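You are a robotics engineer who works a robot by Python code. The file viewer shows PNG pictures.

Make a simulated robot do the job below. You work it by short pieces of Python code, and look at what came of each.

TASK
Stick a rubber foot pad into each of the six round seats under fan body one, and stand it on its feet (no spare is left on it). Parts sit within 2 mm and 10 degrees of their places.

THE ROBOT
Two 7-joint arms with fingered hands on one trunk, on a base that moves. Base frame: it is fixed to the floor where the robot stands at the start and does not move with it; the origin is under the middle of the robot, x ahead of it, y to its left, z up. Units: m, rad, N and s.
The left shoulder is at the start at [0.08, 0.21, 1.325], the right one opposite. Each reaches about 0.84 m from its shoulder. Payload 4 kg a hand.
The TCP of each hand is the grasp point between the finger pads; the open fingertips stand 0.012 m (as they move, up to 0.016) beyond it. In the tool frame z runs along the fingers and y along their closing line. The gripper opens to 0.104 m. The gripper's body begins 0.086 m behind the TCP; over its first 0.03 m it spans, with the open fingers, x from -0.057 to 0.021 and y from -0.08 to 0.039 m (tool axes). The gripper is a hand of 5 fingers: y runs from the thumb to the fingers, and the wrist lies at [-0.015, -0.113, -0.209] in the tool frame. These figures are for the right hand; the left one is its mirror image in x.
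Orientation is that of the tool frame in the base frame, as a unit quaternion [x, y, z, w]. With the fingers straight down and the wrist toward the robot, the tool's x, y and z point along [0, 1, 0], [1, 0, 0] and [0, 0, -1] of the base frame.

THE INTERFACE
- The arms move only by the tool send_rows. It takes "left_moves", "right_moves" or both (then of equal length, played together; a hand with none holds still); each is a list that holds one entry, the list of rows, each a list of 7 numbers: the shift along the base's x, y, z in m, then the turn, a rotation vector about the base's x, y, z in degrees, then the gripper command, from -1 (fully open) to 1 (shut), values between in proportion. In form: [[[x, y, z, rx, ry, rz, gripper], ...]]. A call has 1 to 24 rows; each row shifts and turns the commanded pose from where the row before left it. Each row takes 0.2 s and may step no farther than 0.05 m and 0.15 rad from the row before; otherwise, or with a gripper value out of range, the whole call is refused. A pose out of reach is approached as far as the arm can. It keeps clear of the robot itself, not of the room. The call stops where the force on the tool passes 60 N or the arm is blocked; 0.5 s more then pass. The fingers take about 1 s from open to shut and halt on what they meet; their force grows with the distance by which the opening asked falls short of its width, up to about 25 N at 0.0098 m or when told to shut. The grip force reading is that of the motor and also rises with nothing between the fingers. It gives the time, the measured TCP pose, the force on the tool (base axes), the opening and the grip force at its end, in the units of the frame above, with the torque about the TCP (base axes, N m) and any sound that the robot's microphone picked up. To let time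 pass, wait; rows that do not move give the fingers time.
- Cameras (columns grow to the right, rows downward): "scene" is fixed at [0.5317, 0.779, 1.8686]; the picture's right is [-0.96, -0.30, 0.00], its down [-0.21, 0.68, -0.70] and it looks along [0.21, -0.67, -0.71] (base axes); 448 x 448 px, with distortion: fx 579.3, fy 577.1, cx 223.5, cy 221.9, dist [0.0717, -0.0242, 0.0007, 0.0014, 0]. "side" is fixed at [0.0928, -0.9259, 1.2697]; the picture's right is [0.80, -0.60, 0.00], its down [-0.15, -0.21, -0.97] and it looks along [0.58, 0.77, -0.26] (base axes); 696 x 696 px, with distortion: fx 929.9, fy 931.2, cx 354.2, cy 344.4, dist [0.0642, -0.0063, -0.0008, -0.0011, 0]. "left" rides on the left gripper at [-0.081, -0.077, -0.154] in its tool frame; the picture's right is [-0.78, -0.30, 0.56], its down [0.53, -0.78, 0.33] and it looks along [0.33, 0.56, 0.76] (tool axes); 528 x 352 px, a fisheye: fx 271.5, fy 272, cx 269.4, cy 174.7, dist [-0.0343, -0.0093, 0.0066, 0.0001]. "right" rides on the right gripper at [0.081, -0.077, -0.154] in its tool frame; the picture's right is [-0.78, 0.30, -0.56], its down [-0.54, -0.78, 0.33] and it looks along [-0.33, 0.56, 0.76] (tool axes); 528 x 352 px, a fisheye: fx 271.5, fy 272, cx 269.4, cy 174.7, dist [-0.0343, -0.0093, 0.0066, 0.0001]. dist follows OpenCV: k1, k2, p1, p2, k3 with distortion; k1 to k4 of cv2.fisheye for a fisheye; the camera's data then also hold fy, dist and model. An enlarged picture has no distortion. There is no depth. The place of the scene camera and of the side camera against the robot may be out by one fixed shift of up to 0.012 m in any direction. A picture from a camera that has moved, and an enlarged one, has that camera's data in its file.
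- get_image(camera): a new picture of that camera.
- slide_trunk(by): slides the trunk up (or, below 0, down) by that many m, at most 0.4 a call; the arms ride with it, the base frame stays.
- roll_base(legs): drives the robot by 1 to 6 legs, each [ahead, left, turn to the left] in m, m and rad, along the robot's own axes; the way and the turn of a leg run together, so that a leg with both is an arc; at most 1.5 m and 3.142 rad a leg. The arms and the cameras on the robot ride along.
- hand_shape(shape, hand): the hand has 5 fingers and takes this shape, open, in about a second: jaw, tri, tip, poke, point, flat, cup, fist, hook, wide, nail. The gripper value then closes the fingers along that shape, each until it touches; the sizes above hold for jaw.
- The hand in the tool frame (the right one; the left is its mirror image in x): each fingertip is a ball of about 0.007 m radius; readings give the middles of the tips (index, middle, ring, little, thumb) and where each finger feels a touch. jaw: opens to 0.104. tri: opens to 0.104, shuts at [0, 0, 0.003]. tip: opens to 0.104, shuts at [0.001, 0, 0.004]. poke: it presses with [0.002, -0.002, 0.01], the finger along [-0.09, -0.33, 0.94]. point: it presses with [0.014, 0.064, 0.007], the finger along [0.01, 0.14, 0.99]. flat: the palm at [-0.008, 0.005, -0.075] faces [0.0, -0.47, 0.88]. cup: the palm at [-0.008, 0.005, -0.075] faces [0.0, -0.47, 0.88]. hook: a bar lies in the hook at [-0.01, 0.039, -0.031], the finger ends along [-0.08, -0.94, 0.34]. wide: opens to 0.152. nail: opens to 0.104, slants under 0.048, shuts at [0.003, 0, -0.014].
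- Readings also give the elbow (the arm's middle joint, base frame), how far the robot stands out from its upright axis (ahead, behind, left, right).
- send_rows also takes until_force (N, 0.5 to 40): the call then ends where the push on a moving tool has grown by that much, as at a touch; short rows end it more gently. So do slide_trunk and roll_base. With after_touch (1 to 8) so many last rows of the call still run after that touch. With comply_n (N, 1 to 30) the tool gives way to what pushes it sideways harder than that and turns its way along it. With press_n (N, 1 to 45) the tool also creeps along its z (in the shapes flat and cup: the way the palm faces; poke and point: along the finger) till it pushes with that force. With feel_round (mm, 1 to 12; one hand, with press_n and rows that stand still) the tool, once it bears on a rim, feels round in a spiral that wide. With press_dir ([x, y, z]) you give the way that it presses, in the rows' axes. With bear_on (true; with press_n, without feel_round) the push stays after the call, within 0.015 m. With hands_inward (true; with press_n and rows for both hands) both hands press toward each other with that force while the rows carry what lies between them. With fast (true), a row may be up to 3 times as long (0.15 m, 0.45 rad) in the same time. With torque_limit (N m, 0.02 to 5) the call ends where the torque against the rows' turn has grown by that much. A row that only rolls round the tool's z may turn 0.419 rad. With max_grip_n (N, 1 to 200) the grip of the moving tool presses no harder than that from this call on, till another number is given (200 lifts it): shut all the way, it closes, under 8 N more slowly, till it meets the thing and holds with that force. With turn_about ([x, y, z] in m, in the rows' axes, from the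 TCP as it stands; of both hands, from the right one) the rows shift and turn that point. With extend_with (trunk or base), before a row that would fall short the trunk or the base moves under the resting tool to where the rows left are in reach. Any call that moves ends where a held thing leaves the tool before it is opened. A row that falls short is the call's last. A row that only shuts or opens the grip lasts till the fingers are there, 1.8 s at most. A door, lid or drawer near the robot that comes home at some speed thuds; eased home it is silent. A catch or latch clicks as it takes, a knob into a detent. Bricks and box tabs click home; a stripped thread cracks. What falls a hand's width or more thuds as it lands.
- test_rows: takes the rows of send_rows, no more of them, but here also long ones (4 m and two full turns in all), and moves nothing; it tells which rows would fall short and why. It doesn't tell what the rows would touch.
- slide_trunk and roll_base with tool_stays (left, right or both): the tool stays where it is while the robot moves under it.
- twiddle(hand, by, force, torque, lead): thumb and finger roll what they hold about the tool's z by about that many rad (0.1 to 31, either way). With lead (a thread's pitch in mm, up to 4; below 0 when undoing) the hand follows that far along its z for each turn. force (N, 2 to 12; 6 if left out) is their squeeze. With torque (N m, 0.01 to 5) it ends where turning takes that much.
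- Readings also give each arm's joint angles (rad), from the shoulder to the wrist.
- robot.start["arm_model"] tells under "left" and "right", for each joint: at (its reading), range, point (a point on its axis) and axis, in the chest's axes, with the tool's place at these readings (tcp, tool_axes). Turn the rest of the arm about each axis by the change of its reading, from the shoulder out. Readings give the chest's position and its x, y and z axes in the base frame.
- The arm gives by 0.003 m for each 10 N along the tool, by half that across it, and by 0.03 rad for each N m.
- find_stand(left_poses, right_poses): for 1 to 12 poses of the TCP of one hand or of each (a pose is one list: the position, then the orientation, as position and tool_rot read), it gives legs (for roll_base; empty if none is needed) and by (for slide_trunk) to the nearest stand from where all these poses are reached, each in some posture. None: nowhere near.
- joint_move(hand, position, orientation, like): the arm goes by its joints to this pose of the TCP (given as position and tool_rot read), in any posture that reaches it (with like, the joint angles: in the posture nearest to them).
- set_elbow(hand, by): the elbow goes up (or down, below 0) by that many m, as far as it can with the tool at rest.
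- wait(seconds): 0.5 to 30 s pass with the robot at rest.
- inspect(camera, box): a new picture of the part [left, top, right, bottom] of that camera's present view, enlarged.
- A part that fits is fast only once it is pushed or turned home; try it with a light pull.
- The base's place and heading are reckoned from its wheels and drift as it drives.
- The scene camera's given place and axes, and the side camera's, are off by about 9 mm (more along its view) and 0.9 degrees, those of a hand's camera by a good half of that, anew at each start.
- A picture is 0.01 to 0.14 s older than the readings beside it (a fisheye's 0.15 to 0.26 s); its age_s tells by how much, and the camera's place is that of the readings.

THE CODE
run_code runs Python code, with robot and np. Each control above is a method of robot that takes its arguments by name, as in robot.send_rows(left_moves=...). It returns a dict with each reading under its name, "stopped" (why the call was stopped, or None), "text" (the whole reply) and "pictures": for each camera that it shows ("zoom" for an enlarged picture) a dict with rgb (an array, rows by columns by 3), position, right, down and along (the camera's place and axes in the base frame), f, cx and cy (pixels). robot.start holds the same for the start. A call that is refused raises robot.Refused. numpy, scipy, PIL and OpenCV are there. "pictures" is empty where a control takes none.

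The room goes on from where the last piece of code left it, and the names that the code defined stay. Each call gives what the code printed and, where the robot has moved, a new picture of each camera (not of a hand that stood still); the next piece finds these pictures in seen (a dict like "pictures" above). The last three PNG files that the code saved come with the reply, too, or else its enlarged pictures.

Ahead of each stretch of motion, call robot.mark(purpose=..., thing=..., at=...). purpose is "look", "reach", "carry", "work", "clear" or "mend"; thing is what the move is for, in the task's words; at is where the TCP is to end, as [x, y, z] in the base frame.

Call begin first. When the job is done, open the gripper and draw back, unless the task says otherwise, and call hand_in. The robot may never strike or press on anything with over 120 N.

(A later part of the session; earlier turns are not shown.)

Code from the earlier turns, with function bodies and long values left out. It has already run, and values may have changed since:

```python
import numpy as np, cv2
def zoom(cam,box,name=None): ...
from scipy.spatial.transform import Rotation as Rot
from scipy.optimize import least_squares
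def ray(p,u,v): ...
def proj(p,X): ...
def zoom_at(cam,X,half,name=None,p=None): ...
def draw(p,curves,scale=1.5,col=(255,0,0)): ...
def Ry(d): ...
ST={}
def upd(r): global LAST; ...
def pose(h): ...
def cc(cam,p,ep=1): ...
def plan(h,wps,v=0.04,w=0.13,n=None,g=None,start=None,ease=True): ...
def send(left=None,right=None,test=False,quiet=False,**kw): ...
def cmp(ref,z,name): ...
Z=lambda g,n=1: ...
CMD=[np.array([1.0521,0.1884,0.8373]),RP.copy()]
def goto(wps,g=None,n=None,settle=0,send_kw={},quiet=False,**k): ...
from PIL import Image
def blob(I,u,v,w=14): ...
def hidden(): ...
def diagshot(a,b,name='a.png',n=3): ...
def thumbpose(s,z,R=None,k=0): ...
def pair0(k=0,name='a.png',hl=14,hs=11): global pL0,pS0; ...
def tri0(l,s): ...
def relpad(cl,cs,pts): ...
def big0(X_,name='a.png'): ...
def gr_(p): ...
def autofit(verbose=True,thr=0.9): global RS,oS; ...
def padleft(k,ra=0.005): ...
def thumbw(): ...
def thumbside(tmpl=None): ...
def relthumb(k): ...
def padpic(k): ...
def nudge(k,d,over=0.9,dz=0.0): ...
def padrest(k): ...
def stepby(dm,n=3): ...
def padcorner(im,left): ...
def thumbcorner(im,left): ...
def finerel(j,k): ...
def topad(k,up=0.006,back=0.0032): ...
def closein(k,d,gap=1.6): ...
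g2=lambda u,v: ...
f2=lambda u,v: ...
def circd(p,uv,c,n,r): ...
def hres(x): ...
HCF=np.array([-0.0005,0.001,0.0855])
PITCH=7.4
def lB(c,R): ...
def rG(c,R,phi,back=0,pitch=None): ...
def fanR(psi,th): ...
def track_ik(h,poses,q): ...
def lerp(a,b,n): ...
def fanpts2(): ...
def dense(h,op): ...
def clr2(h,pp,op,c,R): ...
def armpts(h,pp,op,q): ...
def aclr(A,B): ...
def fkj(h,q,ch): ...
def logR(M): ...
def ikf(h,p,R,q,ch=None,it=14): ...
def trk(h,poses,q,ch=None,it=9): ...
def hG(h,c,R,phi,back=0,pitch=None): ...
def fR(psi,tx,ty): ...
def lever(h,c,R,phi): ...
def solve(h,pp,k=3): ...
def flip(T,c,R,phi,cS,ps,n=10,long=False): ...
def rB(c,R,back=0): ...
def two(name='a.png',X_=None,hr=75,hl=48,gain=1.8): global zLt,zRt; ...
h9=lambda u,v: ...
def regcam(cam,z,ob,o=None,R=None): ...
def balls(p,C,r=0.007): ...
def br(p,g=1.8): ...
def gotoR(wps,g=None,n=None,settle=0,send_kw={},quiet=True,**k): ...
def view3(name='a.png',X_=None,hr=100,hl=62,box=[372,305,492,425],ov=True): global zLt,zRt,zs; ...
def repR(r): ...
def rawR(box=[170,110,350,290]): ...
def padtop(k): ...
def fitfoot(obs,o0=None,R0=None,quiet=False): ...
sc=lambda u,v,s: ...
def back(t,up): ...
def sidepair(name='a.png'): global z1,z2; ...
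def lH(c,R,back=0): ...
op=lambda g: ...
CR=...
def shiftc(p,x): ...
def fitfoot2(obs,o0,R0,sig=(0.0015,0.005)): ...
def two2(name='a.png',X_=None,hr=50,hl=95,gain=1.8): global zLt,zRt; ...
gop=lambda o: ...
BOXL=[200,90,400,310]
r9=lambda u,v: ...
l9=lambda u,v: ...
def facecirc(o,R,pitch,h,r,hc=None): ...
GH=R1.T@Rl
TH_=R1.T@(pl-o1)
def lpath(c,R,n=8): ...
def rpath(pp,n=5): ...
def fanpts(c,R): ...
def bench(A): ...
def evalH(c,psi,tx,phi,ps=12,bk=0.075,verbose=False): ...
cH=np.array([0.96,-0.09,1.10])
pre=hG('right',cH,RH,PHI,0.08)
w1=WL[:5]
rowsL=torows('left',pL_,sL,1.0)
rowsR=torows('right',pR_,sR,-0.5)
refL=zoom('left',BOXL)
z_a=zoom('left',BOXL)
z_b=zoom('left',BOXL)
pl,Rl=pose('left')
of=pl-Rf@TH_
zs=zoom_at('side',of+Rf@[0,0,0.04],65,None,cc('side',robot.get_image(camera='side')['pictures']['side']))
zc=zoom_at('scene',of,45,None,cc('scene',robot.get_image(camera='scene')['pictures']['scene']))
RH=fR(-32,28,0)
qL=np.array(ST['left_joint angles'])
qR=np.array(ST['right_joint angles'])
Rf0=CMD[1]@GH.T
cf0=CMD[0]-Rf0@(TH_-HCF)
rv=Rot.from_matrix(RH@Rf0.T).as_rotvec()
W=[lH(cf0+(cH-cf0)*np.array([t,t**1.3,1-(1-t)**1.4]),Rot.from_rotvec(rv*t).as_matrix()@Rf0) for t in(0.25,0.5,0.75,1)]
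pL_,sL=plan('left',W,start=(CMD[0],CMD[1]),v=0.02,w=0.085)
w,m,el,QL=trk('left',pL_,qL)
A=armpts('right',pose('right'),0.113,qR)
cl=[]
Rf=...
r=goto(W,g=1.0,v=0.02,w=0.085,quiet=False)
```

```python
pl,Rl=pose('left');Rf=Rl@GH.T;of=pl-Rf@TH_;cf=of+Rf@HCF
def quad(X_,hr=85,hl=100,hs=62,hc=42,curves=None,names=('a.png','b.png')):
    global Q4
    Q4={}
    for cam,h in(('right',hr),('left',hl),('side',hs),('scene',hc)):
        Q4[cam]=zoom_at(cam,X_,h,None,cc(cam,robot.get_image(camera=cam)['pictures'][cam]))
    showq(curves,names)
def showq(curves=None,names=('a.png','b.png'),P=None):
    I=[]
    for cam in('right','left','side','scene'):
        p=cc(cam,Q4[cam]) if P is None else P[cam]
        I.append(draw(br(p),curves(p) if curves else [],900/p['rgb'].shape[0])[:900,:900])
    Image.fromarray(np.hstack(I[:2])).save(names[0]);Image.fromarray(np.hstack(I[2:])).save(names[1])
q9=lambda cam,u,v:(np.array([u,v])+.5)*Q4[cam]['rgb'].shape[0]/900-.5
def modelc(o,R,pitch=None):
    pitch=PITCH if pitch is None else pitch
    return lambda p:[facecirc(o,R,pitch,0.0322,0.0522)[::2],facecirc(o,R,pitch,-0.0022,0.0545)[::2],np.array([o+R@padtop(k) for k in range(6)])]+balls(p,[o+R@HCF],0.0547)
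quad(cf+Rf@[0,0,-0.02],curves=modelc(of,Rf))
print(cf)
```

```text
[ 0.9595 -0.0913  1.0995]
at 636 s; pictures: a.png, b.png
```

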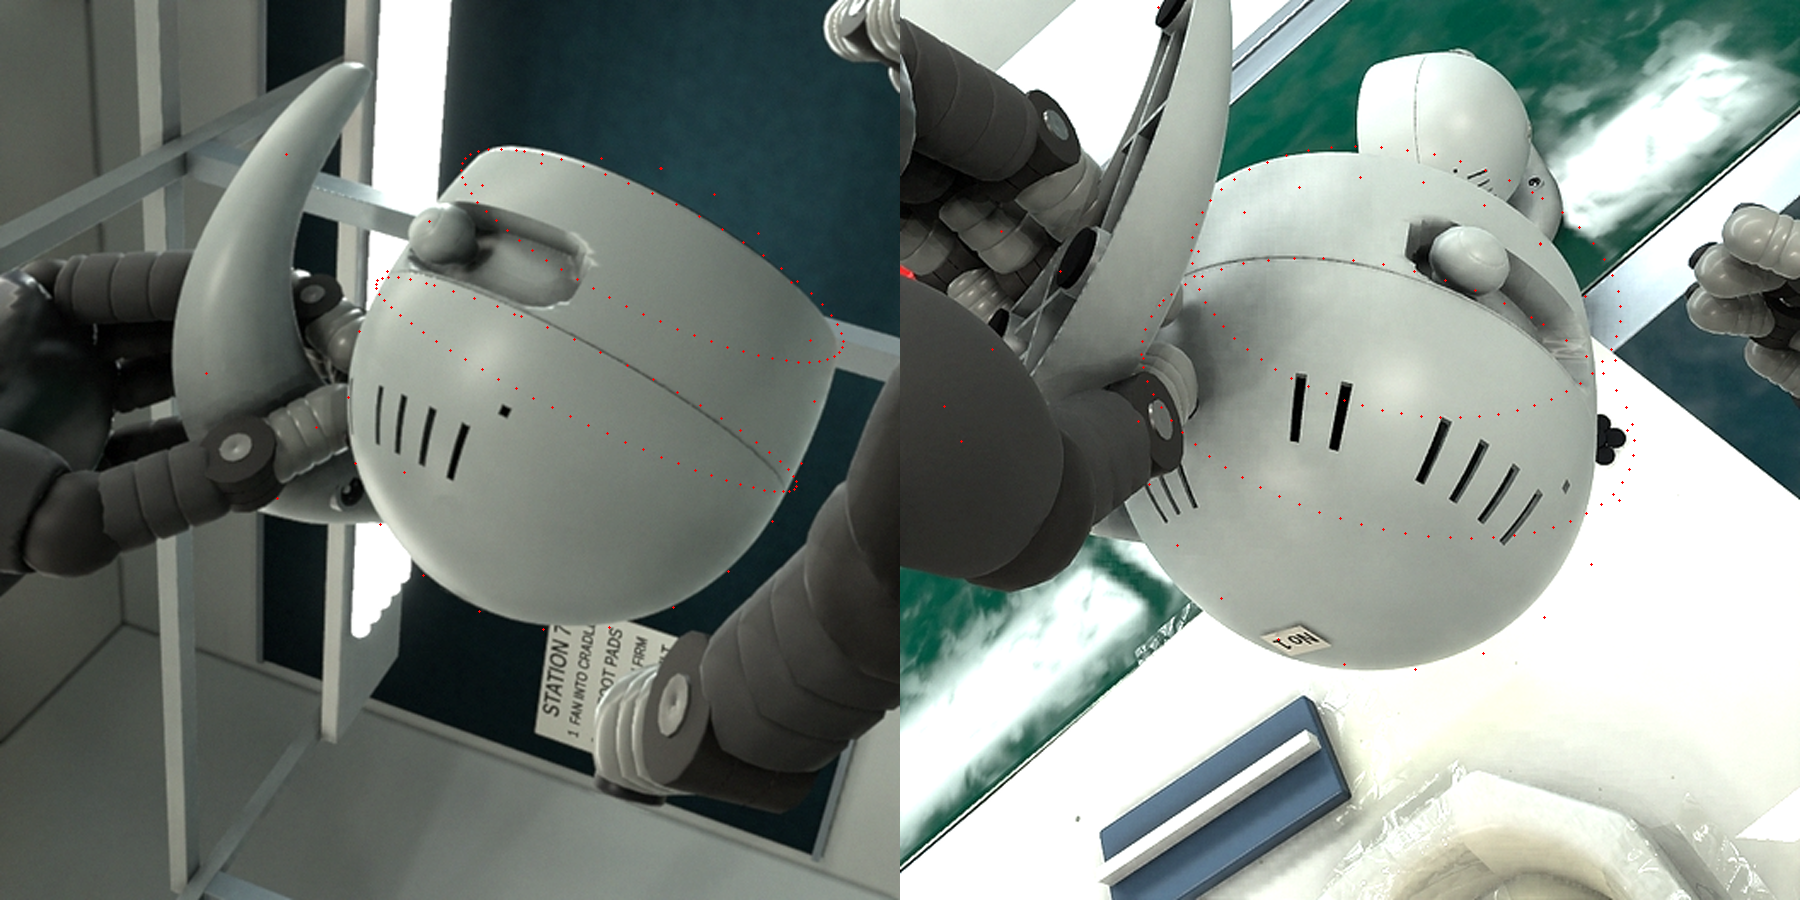

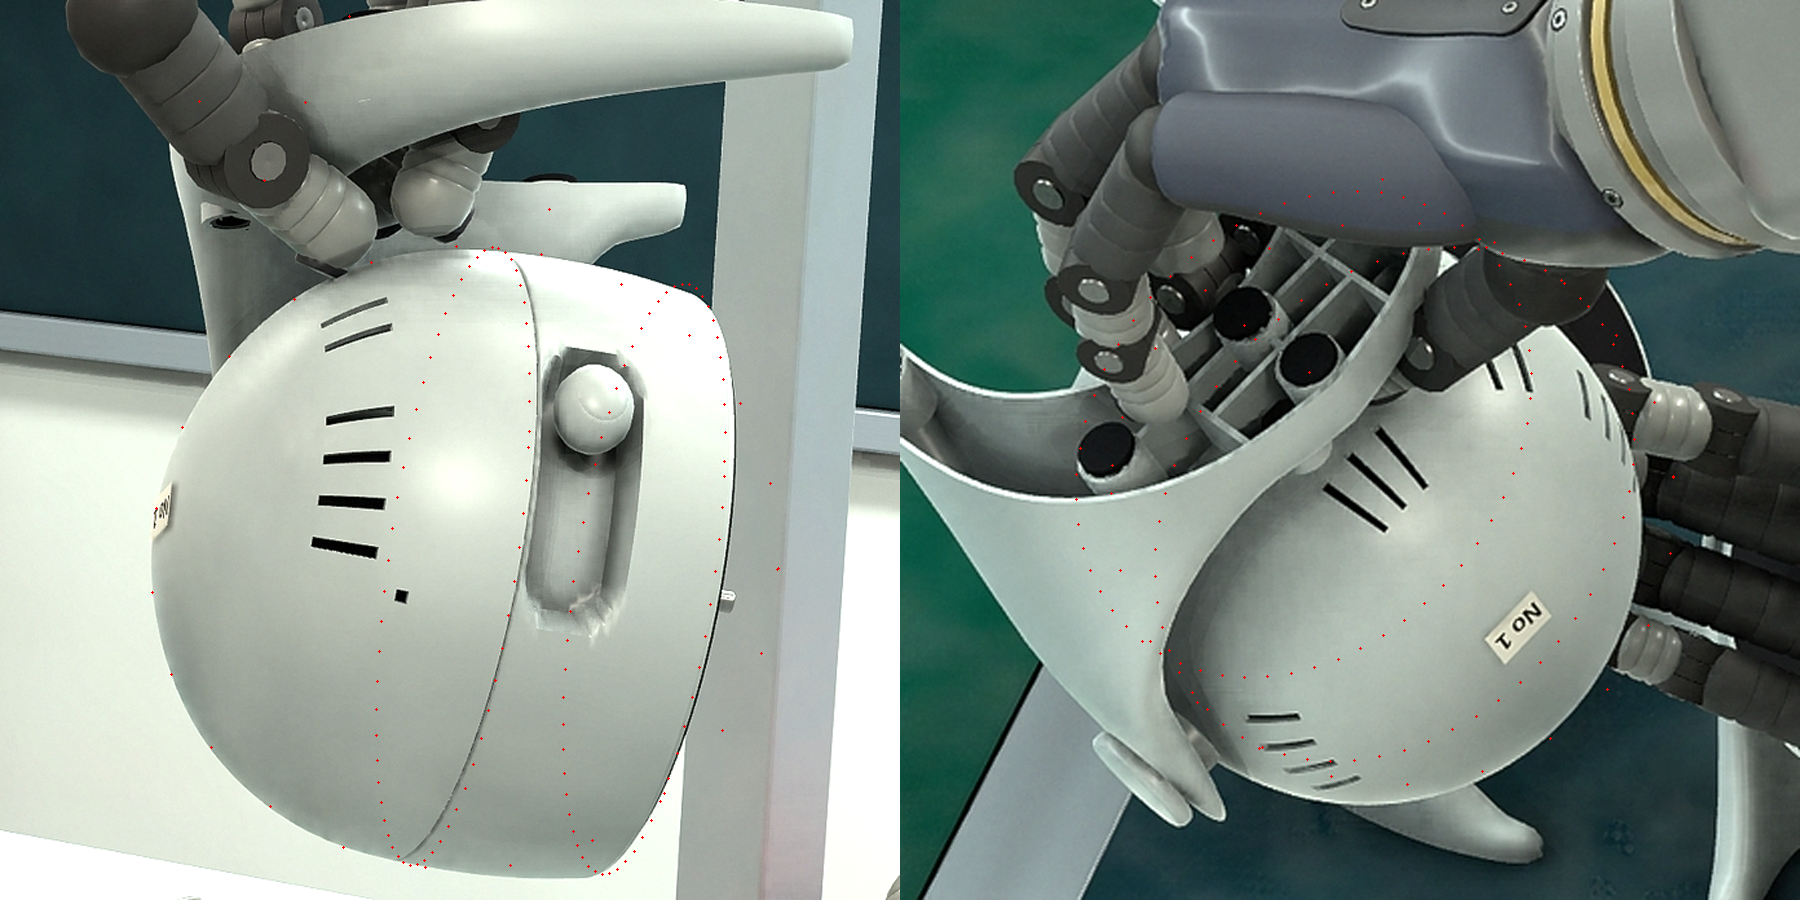

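```python
HP={'right':dict(seam=[(545,318),(620,358),(700,407),(760,455)],rim=[(510,147),(600,165),(700,215),(780,275),(825,320)],ball=[(349,400),(365,500),(420,575),(500,615),(580,625),(680,603),(750,545)]),
'left':dict(seam=[(290,272),(370,258),(450,264),(620,328),(675,377)],rim=[(330,182),(400,160),(470,153),(560,170),(620,215),(678,288)],ball=[(230,510),(280,590),(370,650),(470,670),(570,640),(650,570),(695,470)]),
'side':dict(seam=[(530,300),(539,380),(530,500),(515,600),(490,700),(455,795),(420,848)],rim=[(733,380),(733,480),(720,590),(690,720),(650,815)],ball=[(380,258),(300,295),(225,360),(180,435),(152,560),(172,680),(215,752),(275,808),(345,843)]),
'scene':dict(seam=[],rim=[],ball=[(700,390),(738,480),(738,580),(705,670),(640,742),(560,783),(460,804),(380,793)])}
def fithead(HP,c_0,n_0,sg={'right':0.0012,'left':0.002,'side':0.002,'scene':0.003}):
    cams=list(HP);P0={k:cc(k,Q4[k]) for k in cams}
    e1=np.cross(n_0,[0,0,1]);e1/=np.linalg.norm(e1);e2=np.cross(n_0,e1)
    def mk(x): n=n_0+x[3]*e1+x[4]*e2;return c_0+x[:3],n/np.linalg.norm(n)
    def f(x):
        c,n=mk(x);r=[];pr=[]
        for i,k in enumerate(cams):
            d=x[5+3*i:8+3*i];p=P0[k];cc_=c+d;pr+=list(d/sg[k])
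            r+=[circd(p,q9(k,*uv),cc_-0.0022*n,n,0.0545) for uv in HP[k]['seam']]+[circd(p,q9(k,*uv),cc_+0.0322*n,n,0.0522) for uv in HP[k]['rim']]
            for uv in HP[k]['ball']: o,d_=ray(p,*q9(k,*uv));r.append(np.linalg.norm(np.cross(cc_-o,d_))-0.0547)
        return np.r_[np.array(r)/0.0005,pr]
    s=least_squares(f,np.zeros(5+3*len(cams)),x_scale=[.001]*3+[.01]*2+[.001]*(3*len(cams)),diff_step=None,loss='soft_l1')
    c,n=mk(s.x);print('res mm',np.round(s.fun[:-3*len(cams)]*0.5,1));print({k:np.round(s.x[5+3*i:8+3*i]*1e3,1) for i,k in enumerate(cams)})
    return c,n,{k:s.x[5+3*i:8+3*i] for i,k in enumerate(cams)}
n0=(Rf@Ry(-PITCH))[:,0]
cm,nm,dd=fithead(HP,cf,n0)
print(cf,cm,n0,nm,np.degrees(np.arccos(n0@nm)),'in foot axes',Rf.T@(cm-cf),Rf.T@nm)
```

```text
res mm [ 0.   0.1  0.1  0.4  0.   0.9  0.6  0.2  0.1 -0.4  0.6  0.6 -0.4 -0.6
  0.5 -0.1  0.1  0.4  0.5  0.3  0.9  1.2  1.   0.7  2.   0.2  0.1  0.3
  0.5 -0.1 -0.  -1.  -1.   0.1  0.9  0.4  0.6  0.3  0.3  0.3  0.4  0.5
  0.4  0.5  0.7  0.3  0.1 -0.1 -0.1 -0.4 -0.3  0.3  0.2 -0.  -0.5 -1.
  0.1  0.3  0.4 -0.  -0.9 -0.1  0.2]
{'right': array([-0.3, -0.8,  1.8]), 'left': array([ 1.2,  1.7, -2.2]), 'side': array([-0.4,  0. , -0.6]), 'scene': array([ 0.4,  1.3, -1.9])}
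[ 0.9595 -0.0913  1.0995] [ 0.964  -0.087   1.0994] [ 0.8124 -0.5724 -0.1114] [ 0.8221 -0.5492 -0.1504] 2.6603101936872413 in foot axes [ 0.0016 -0.0053 -0.0028] [ 0.9876 -0.0402  0.1517]
at 636 s; pictures: none, as the robot has not moved
```

```python
P4={k:cc(k,Q4[k]) for k in Q4}
obs=[('scene',P4['scene'],3,q9('scene',343,312),2.0),('scene',P4['scene'],2,q9('scene',408,358),2.0),('scene',P4['scene'],4,q9('scene',207,448),2.0),('left',P4['left'],0,q9('left',268,12),2.0),('left',P4['left'],1,q9('left',174,260),2.0)]
for k in('right','side','left','scene'): obs.append((k,P4[k],HCF,proj(P4[k],cm+dd[k])[0],1.5))
o2,R2,_,_=fitfoot2(obs,of,Rf)
print('pitch',np.degrees(np.arcsin((R2.T@nm)[2])),R2.T@nm)
yh=R2[:,1]-nm*(R2[:,1]@nm);yh/=np.linalg.norm(yh);Rh=np.c_[nm,yh,np.cross(nm,yh)]
cg=cm+dd['right']*0.6
for ph in(25,29,33,36):
    g_=hG('right',cg,Rh,ph,0,pitch=0);print(ph,np.round(g_[0],4),np.degrees(Rot.from_matrix(g_[1]@CR[1].T).magnitude()).round(1),np.round(g_[1].T@(g_[0]-CR[0])*1e3,1))
```

```text
res [-0.4 -0.   0.4 -0.4 -0.2 -0.2 -0.6 -1.   0.1  0.5  0.3  0.2 -0.5  0.6
  0.3  0.1 -0.4 -1.3] 
cam err [-0.5 -0.1  0.9  1.  -0.1 -1.6 -0.1  0.5 -1.7 -2.3  3.9 -1.2] 
turn (foot axes) [ 4.8  0.5 -2.4] head [ 0.9646 -0.0858  1.0984] tilt 23.0
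pitch 9.328071861224855 [0.9867 0.0143 0.1621]
25 [ 0.9495 -0.0976  1.0902] 9.3 [-17.3   3.3  81.7]
29 [ 0.9492 -0.0983  1.0913] 5.8 [-10.3   3.5  82.8]
33 [ 0.949  -0.0989  1.0925] 3.6 [-3.1  3.7 83.4]
36 [ 0.9489 -0.0994  1.0935] 4.4 [ 2.2  3.7 83.6]
at 636 s; pictures: none, as the robot has not moved
```

```python
PITCH=9.3;PHI=30
gp=hG('right',cg,Rh,PHI,0,pitch=0)
robot.mark(purpose='reach',thing='fan body one',at=[float(x) for x in gp[0]])
W=[hG('right',cg,Rh,PHI,0.04,pitch=0),gp]
pR_,sR=plan('right',W,start=(CR[0],CR[1]),v=0.014,w=0.06)
n=len(pR_);print(n,[clr2('right',pp,0.113,cg,R2) for pp in pR_[-4:]])
r=gotoR(W,g=list(np.interp(range(n),[0,n-3,n-1],[-0.5,-0.5,-0.42])),v=0.014,w=0.06,quiet=False)
repR(r);print('left F',r['left_wrist_force'])
p_,R_=pose('right');print('err tool',np.round(R_.T@(p_-gp[0])*1e3,1),'head in tool',np.round(R_.T@(cg-p_)*1e3,1))
quad(cg,hr=125,hl=110,curves=None)
```

```text
8 [{'head': 10, 'rim': 16, 'shaft': 30, 'knob': 57, 'neck': 75, 'foot': 106, 'pad': 117}, {'head': 3, 'rim': 11, 'shaft': 18, 'knob': 53, 'neck': 66, 'foot': 97, 'pad': 108}, {'head': -3, 'rim': 6, 'shaft': 8, 'knob': 48, 'neck': 59, 'foot': 88, 'pad': 99}, {'head': -6, 'rim': 4, 'shaft': 4, 'knob': 46, 'neck': 56, 'foot': 85, 'pad': 94}]
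t 638.4 stopped None
  right [0.9504, -0.0976, 1.0911] F [0.1, 0.5, -0.2] T [-0.01, -0.02, 0.01] open 0.1113 grip 0.1 q [0.597, -0.103, -0.59, 1.419, 2.642, -0.784, -0.616]
  left_touch [[-0.0089, 0.0214, -0.0219], [0.0132, 0.008, -0.0028], [0.0299, 0.0206, -0.0017], [0.0399, 0.0142, -0.0058], [-0.0012, -0.0109, -0.0067]]
None F [ 0.1  0.5 -0.2] T tool [ 0.02 -0.   -0.01] open 0.1113 grip 0.1
 touch (tool) None
 tips [[5.4, 60.6, 2.7], [-10.5, 61.2, 2.5], [-27.3, 61.2, -1.3], [-43.3, 58.6, -20.4], [-0.2, -60.9, -0.4]]
left F [0.0, -0.3, -3.1]
err tool [-1.2  0.8  0.7] head in tool [-1.3  7.2 17.8]
at 638 s; pictures: scene, right, side, a.png, b.png
```

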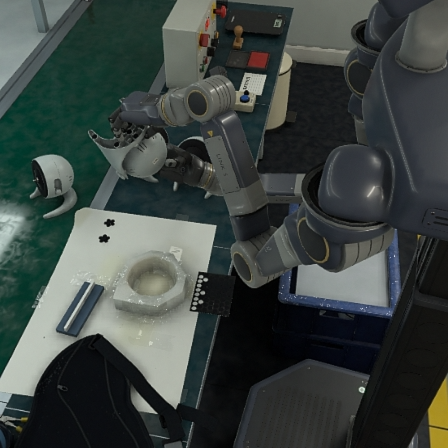

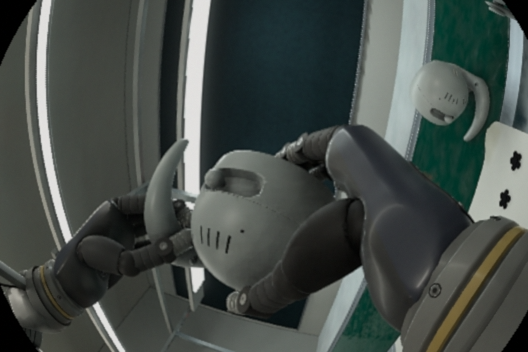

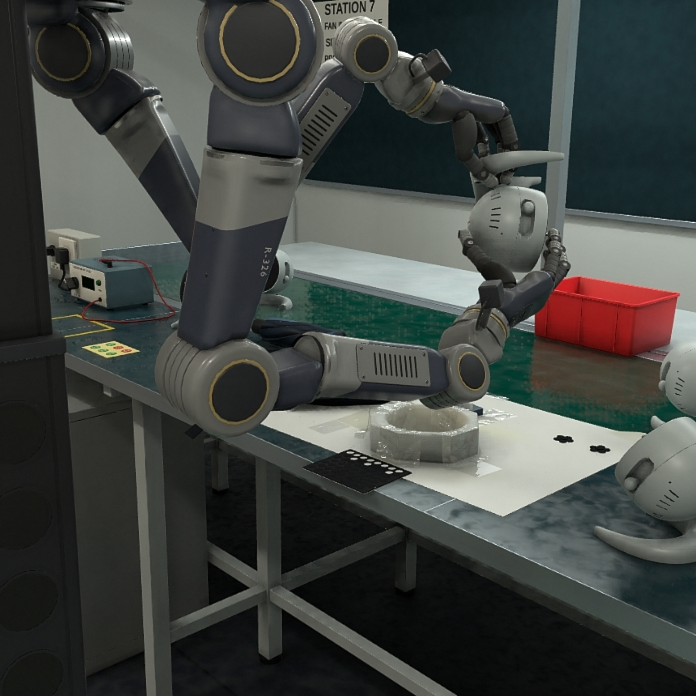

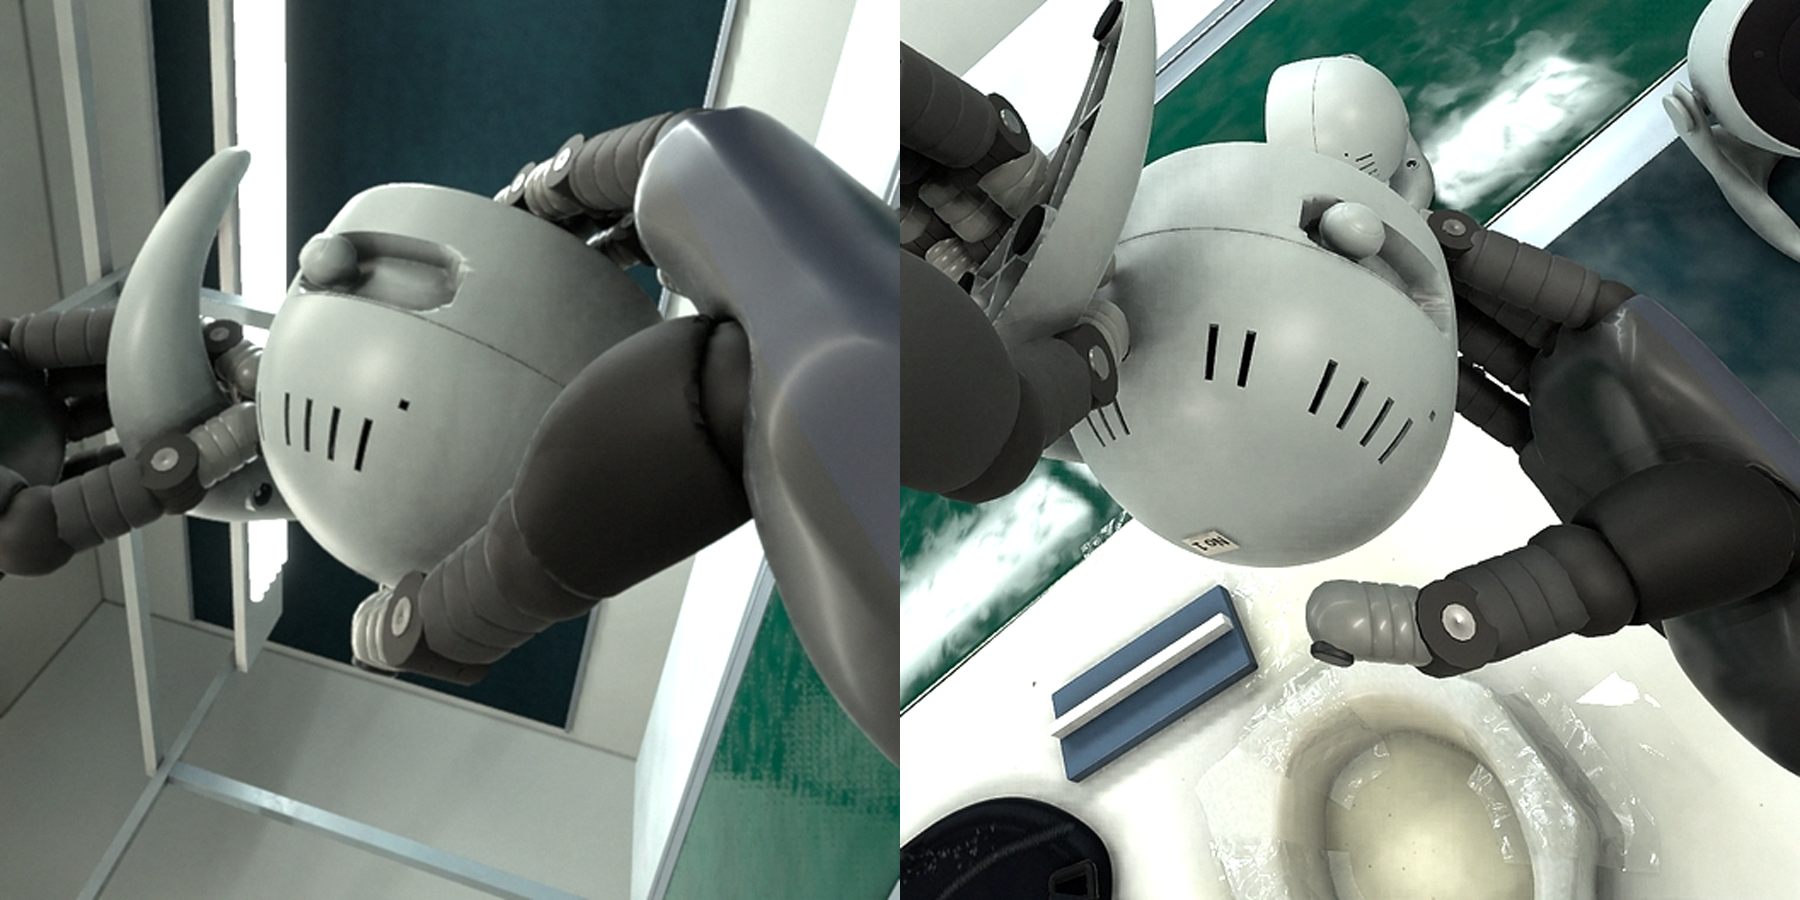

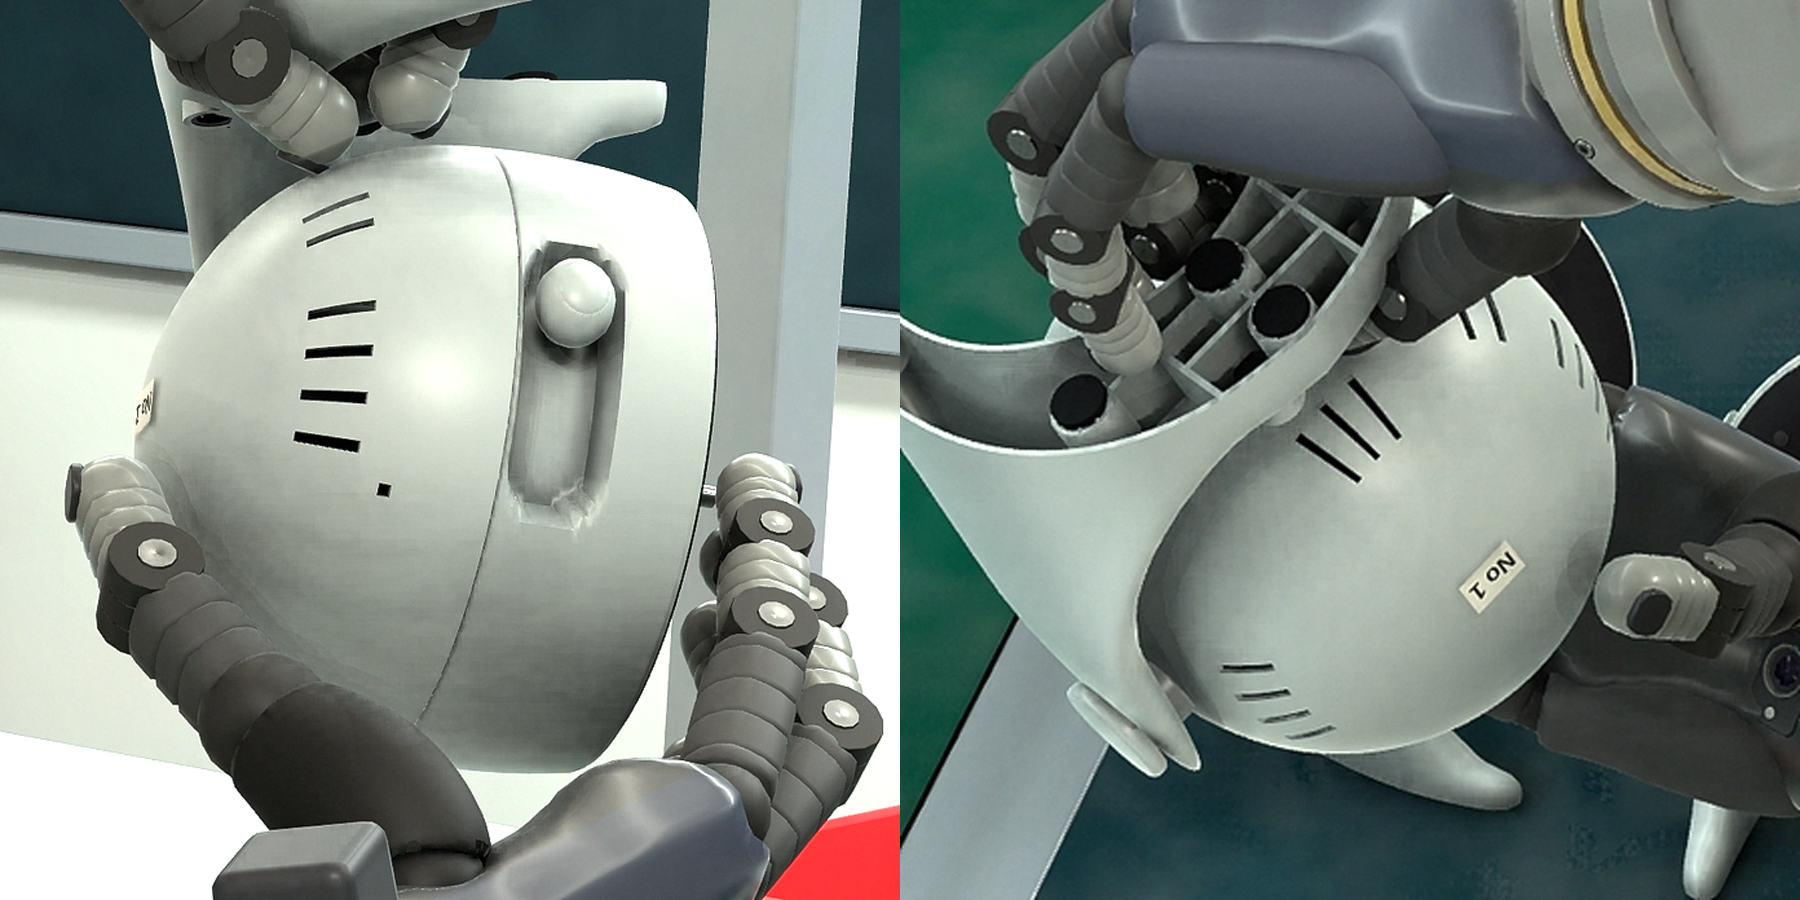

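```python
refL=zoom('left',BOXL)
r=send(right=Z(1.0,2),max_grip_n=200);repR(r);print('left F',r['left_wrist_force'],r['left_ft_torque'],r['left_opening'])
print(r['text'][:700])
p_,R_=pose('right');print('head in tool',np.round(R_.T@(cg-p_)*1e3,1))
quad(cg,hr=125,hl=110,curves=None)
cmp(refL,zoom('left',BOXL),'c.png')
```

```text
t 640.1 stopped None
  right [0.95, -0.0977, 1.0907] F [-1.6, -0.7, -0.2] T [-0.04, -0.08, 0.02] open 0.0836 grip 25.1 q [0.599, -0.103, -0.59, 1.417, 2.641, -0.787, -0.614]
  left_touch [[-0.0082, 0.0207, -0.0209], [0.0125, 0.0073, -0.003], [0.0305, 0.0205, -0.0016], [0.0389, 0.0158, -0.0064], [-0.0009, -0.0097, -0.006]]
  right_touch [[0.0064, 0.0421, 0.005], [-0.0108, 0.0423, 0.0059], [-0.0266, 0.0394, 0.0014], None, [0.0007, -0.0439, 0.0045]]
None F [ 0.3 -0.2  0. ] T tool [ 0.07 -0.   -0.06] open 0.0836 grip 25.1
 touch (tool) [[0.0064, 0.0421, 0.005], [-0.0108, 0.0423, 0.0059], [-0.0266, 0.0394, 0.0014], None, [0.0007, -0.0439, 0.0045]]
 tips [[6.0, 46.8, 3.8], [-11.1, 48.3, 3.4], [-26.8, 45.2, 0.3], [-42.8, 46.0, -12.9], [0.0, -49.6, 3.8]]
left F [0.9, 0.2, -0.7] [0.06, 0.06, 0.0] 0.0182
clock: 640.1
left_position: [0.9546, -0.0642, 1.1593]
left_tool_rot: [0.759, 0.627, 0.086, 0.154]
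left_wrist_force: [0.9, 0.2, -0.7]
left_mean force: [-0.12, 0.18, -2.89]
left_ft_torque: [0.06, 0.06, 0.0]
left_opening: 0.0182
left_grip_force: 24.8
left_shape: wide
left_fingertips: [[-0.0045, 0.0115, 0.002], [0.0103, 0.0113, 0.0012], [0.0271, 0.024, -0.0007], [0.0412, 0.0151, -0.013], [-0.0006, -0.0072, -0.0007]]
left_touch: [[-0.0082, 0.0207, -0.0209], [0.0125, 0.0073, -0.003], [0.0305, 0.0205, -0.0016], [0.0389, 0.0158, -0.0064], [-0.0009, -0.0097, -0.006]]
left_joint angles: [-0.742, 0.702, 0.051, 1.801, -0.408, -1.546, 0.321]
left_elbow: [0.6525, 0.0957, 1.0659]
right_position: [0.95, -0.
head in tool [-1.1  7.5 18.3]
at 640 s; pictures: scene, right, side, a.png, b.png, c.png
```

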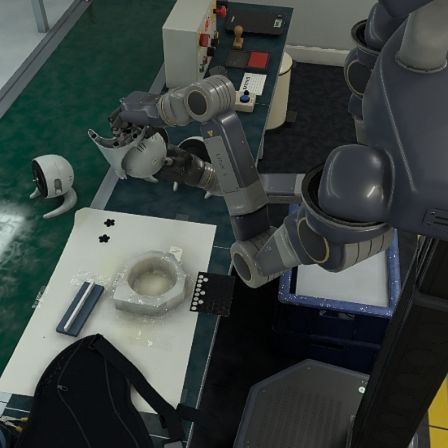

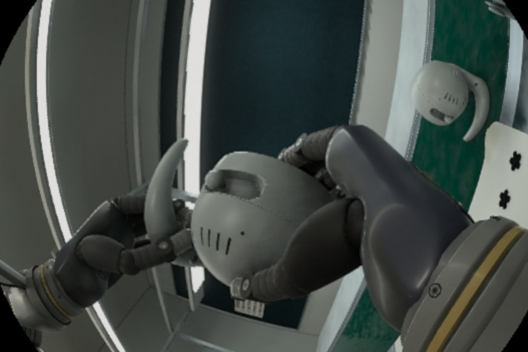

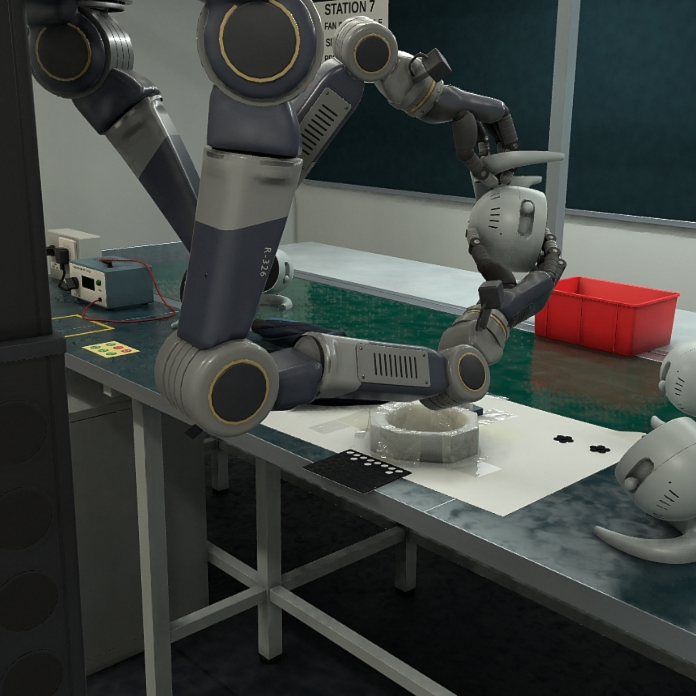

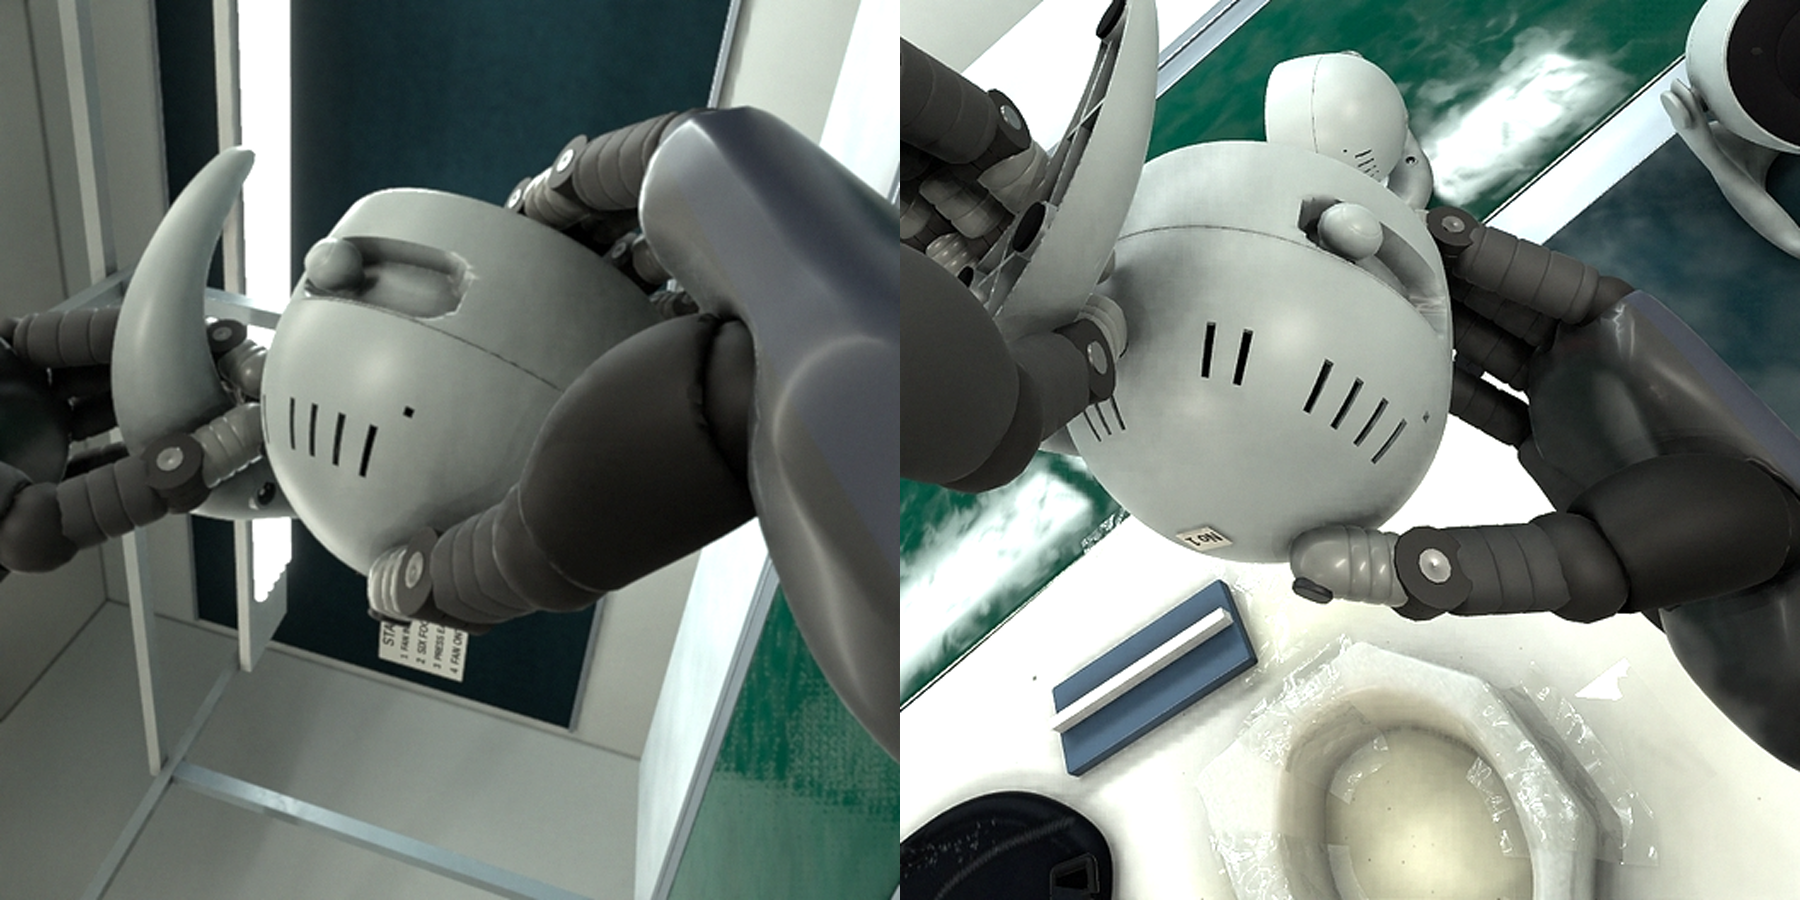

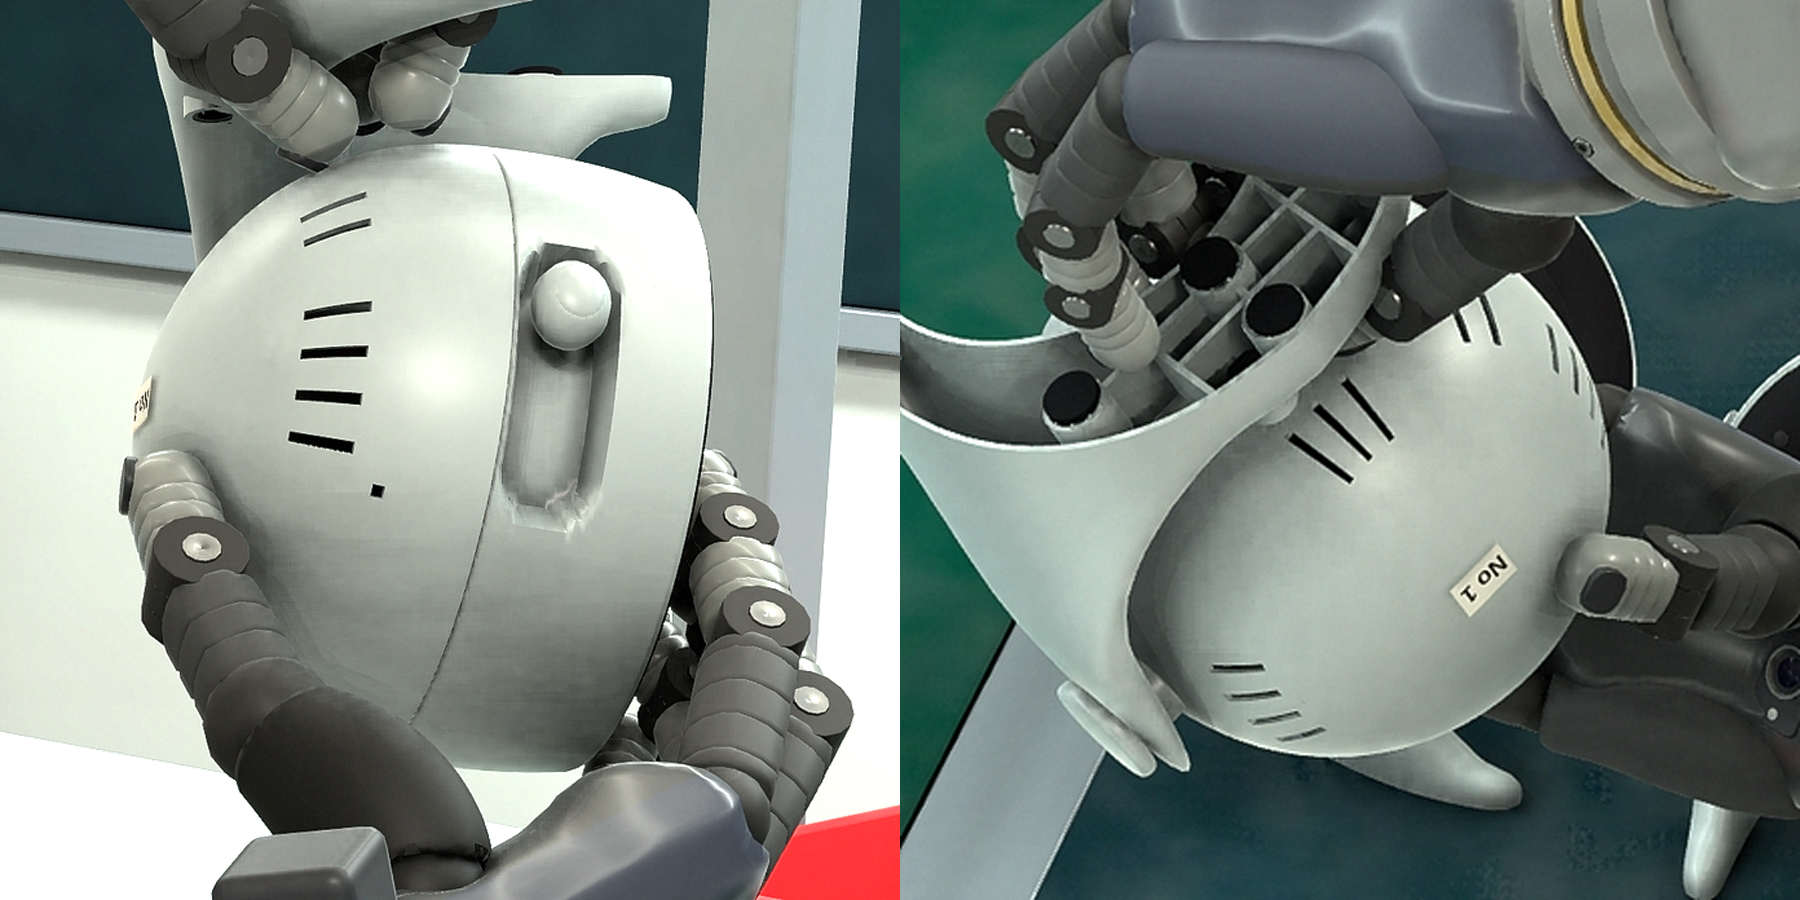

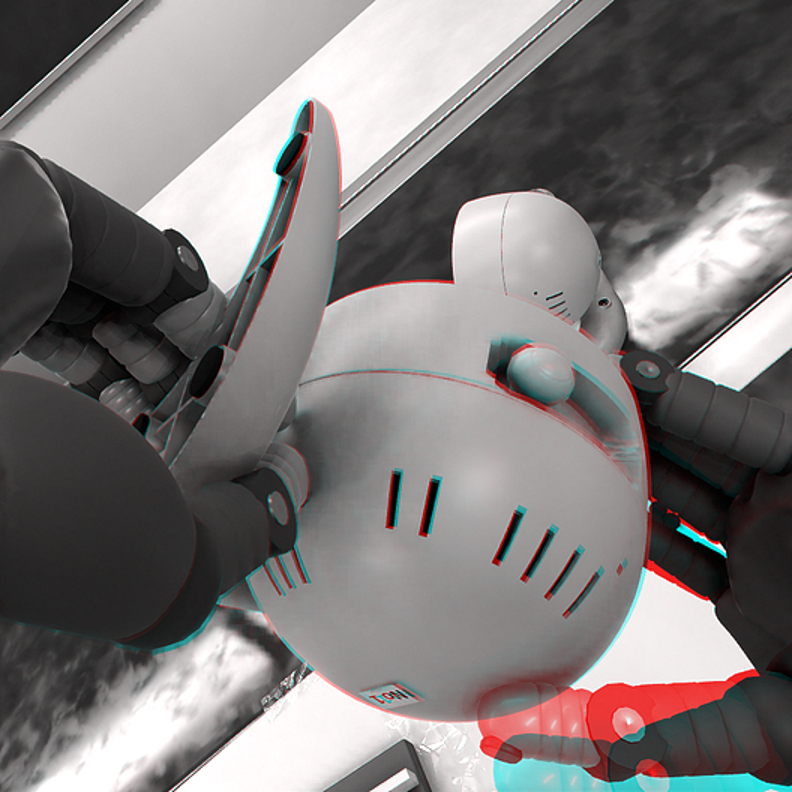

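```python
P4={k:cc(k,Q4[k]) for k in Q4}
obs=[('scene',P4['scene'],3,q9('scene',309,262),2.0),('scene',P4['scene'],2,q9('scene',377,308),2.0),('scene',P4['scene'],4,q9('scene',171,397),2.0),('left',P4['left'],0,q9('left',210,19),2.0),('left',P4['left'],1,q9('left',127,229),2.0)]
HP={'right':dict(seam=[(400,308),(480,345),(550,385)],rim=[(400,188),(470,202),(540,232),(620,280)],ball=[(262,400),(280,475),(320,535),(360,568)]),
'left':dict(seam=[(220,238),(290,226),(360,232),(500,300)],rim=[(270,157),(340,141),(420,152),(490,190),(535,245)],ball=[(175,440),(220,505),(290,550),(370,562),(500,505),(540,445)]),
'side':dict(seam=[(512,200),(516,300),(503,450),(485,550),(455,650),(420,712)],rim=[(712,280),(708,400),(690,540)],ball=[(380,150),(280,193),(200,260),(155,335)]),
'scene':dict(seam=[],rim=[],ball=[(690,385),(711,480),(610,690),(530,738),(440,757),(360,745)])}
cm2,nm2,dd2=fithead(HP,cm,nm);print(cm2,nm2)
for k in('right','side','left','scene'): obs.append((k,P4[k],HCF,proj(P4[k],cm2+dd2[k])[0],1.5))
o3,R3,_,_=fitfoot2(obs,o2,R2);c3=o3+R3@HCF
print('pitch',np.degrees(np.arcsin((R3.T@nm2)[2])),R3.T@nm2)
pl,Rl=pose('left')
print('tool in foot',np.round(R3.T@(pl-o3),4));print(np.round(R3.T@Rl,3))
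print('head in left tool',np.round(Rl.T@(c3-pl)*1e3,1))
for op in(0.02,0.03,0.04,0.05,0.06,0.07):
    print(op,[ (b,{k:v for k,v in clr2('left',(pl-Rl[:,2]*b,Rl),op,c3,R3).items() if k in('head','foot','pad','neck')}) for b in(0,0.01,0.02,0.03,0.04)])
```

```text
res mm [ 1.   0.1  0.7  0.9  0.   0.8  0.2  0.1 -0.5 -0.3  0.2  0.1  0.2  0.
  0.8  1.2  0.2  0.9  0.3  0.1 -0.   0.1  0.  -0.5 -0.2  0.3  0.7  0.7
  0.1  0.4  0.5  0.6  0.4  0.2  1.1  0.  -0.2  0.4  0.3 -0.5  0.5 -0.1
  0.1  0.3 -0.4]
{'right': array([0.4, 0.1, 2.6]), 'left': array([ 0.1,  0. , -1.3]), 'side': array([-0.7, -0.5, -1.8]), 'scene': array([-1.4,  0.3, -1.5])}
[ 0.967  -0.0827  1.1005] [ 0.8194 -0.5525 -0.1528]
res [-0.  -0.1 -0.2 -0.2  0.1 -0.6 -1.1  0.3  0.3  0.3  0.5  0.2 -0.4  0.3
  0.5 -0.4 -0.2 -0.6] 
cam err [-0.4  0.2 -0.8 -1.   1.  -2.7  0.   0.3 -2.9 -1.3  3.8 -0.6] 
turn (foot axes) [ 0.6 -0.1  0.8] head [ 0.966  -0.0832  1.0986] tilt 22.3
pitch 9.39120312740539 [0.9866 0.0059 0.1632]
tool in foot [-0.0202  0.0141  0.0254]
[[-0.317  0.883  0.347]
 [-0.9   -0.164 -0.405]
 [-0.3   -0.441  0.846]]
head in left tool [-12.5  -7.   63. ]
0.02 [(0, {'head': 1, 'neck': 30, 'foot': -9, 'pad': -4}), (0.01, {'head': 10, 'neck': 36, 'foot': -9, 'pad': -4}), (0.02, {'head': 20, 'neck': 44, 'foot': -9, 'pad': -2}), (0.03, {'head': 30, 'neck': 52, 'foot': -4, 'pad': 0}), (0.04, {'head': 40, 'neck': 60, 'foot': 3, 'pad': 3})]
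0.03 [(0, {'head': 2, 'neck': 30, 'foot': -6, 'pad': -1}), (0.01, {'head': 11, 'neck': 36, 'foot': -5, 'pad': -1}), (0.02, {'head': 21, 'neck': 43, 'foot': -5, 'pad': 1}), (0.03, {'head': 31, 'neck': 51, 'foot': -2, 'pad': 5}), (0.04, {'head': 41, 'neck': 60, 'foot': 7, 'pad': 6})]
0.04 [(0, {'head': 3, 'neck': 29, 'foot': -2, 'pad': 2}), (0.01, {'head': 13, 'neck': 36, 'foot': -2, 'pad': 3}), (0.02, {'head': 22, 'neck': 43, 'foot': -1, 'pad': 5}), (0.03, {'head': 32, 'neck': 52, 'foot': 1, 'pad': 8}), (0.04, {'head': 41, 'neck': 60, 'foot': 9, 'pad': 11})]
0.05 [(0, {'head': 5, 'neck': 29, 'foot': 1, 'pad': 6}), (0.01, {'head': 14, 'neck': 36, 'foot': 1, 'pad': 8}), (0.02, {'head': 23, 'neck': 44, 'foot': 3, 'pad': 9}), (0.03, {'head': 33, 'neck': 52, 'foot': 5, 'pad': 12}), (0.04, {'head': 43, 'neck': 61, 'foot': 11, 'pad': 16})]
0.06 [(0, {'head': 7, 'neck': 29, 'foot': 4, 'pad': 10}), (0.01, {'head': 16, 'neck': 37, 'foot': 5, 'pad': 12}), (0.02, {'head': 25, 'neck': 44, 'foot': 7, 'pad': 14}), (0.03, {'head': 34, 'neck': 53, 'foot': 9, 'pad': 16}), (0.04, {'head': 44, 'neck': 61, 'foot': 14, 'pad': 20})]
0.07 [(0, {'head': 9, 'neck': 30, 'foot': 7, 'pad': 14}), (0.01, {'head': 18, 'neck': 37, 'foot': 8, 'pad': 15}), (0.02, {'head': 27, 'neck': 45, 'foot': 10, 'pad': 18}), (0.03, {'head': 36, 'neck': 54, 'foot': 13, 'pad': 21}), (0.04, {'head': 45, 'neck': 62, 'foot': 17, 'pad': 25})]
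at 640 s; pictures: none, as the robot has not moved
```

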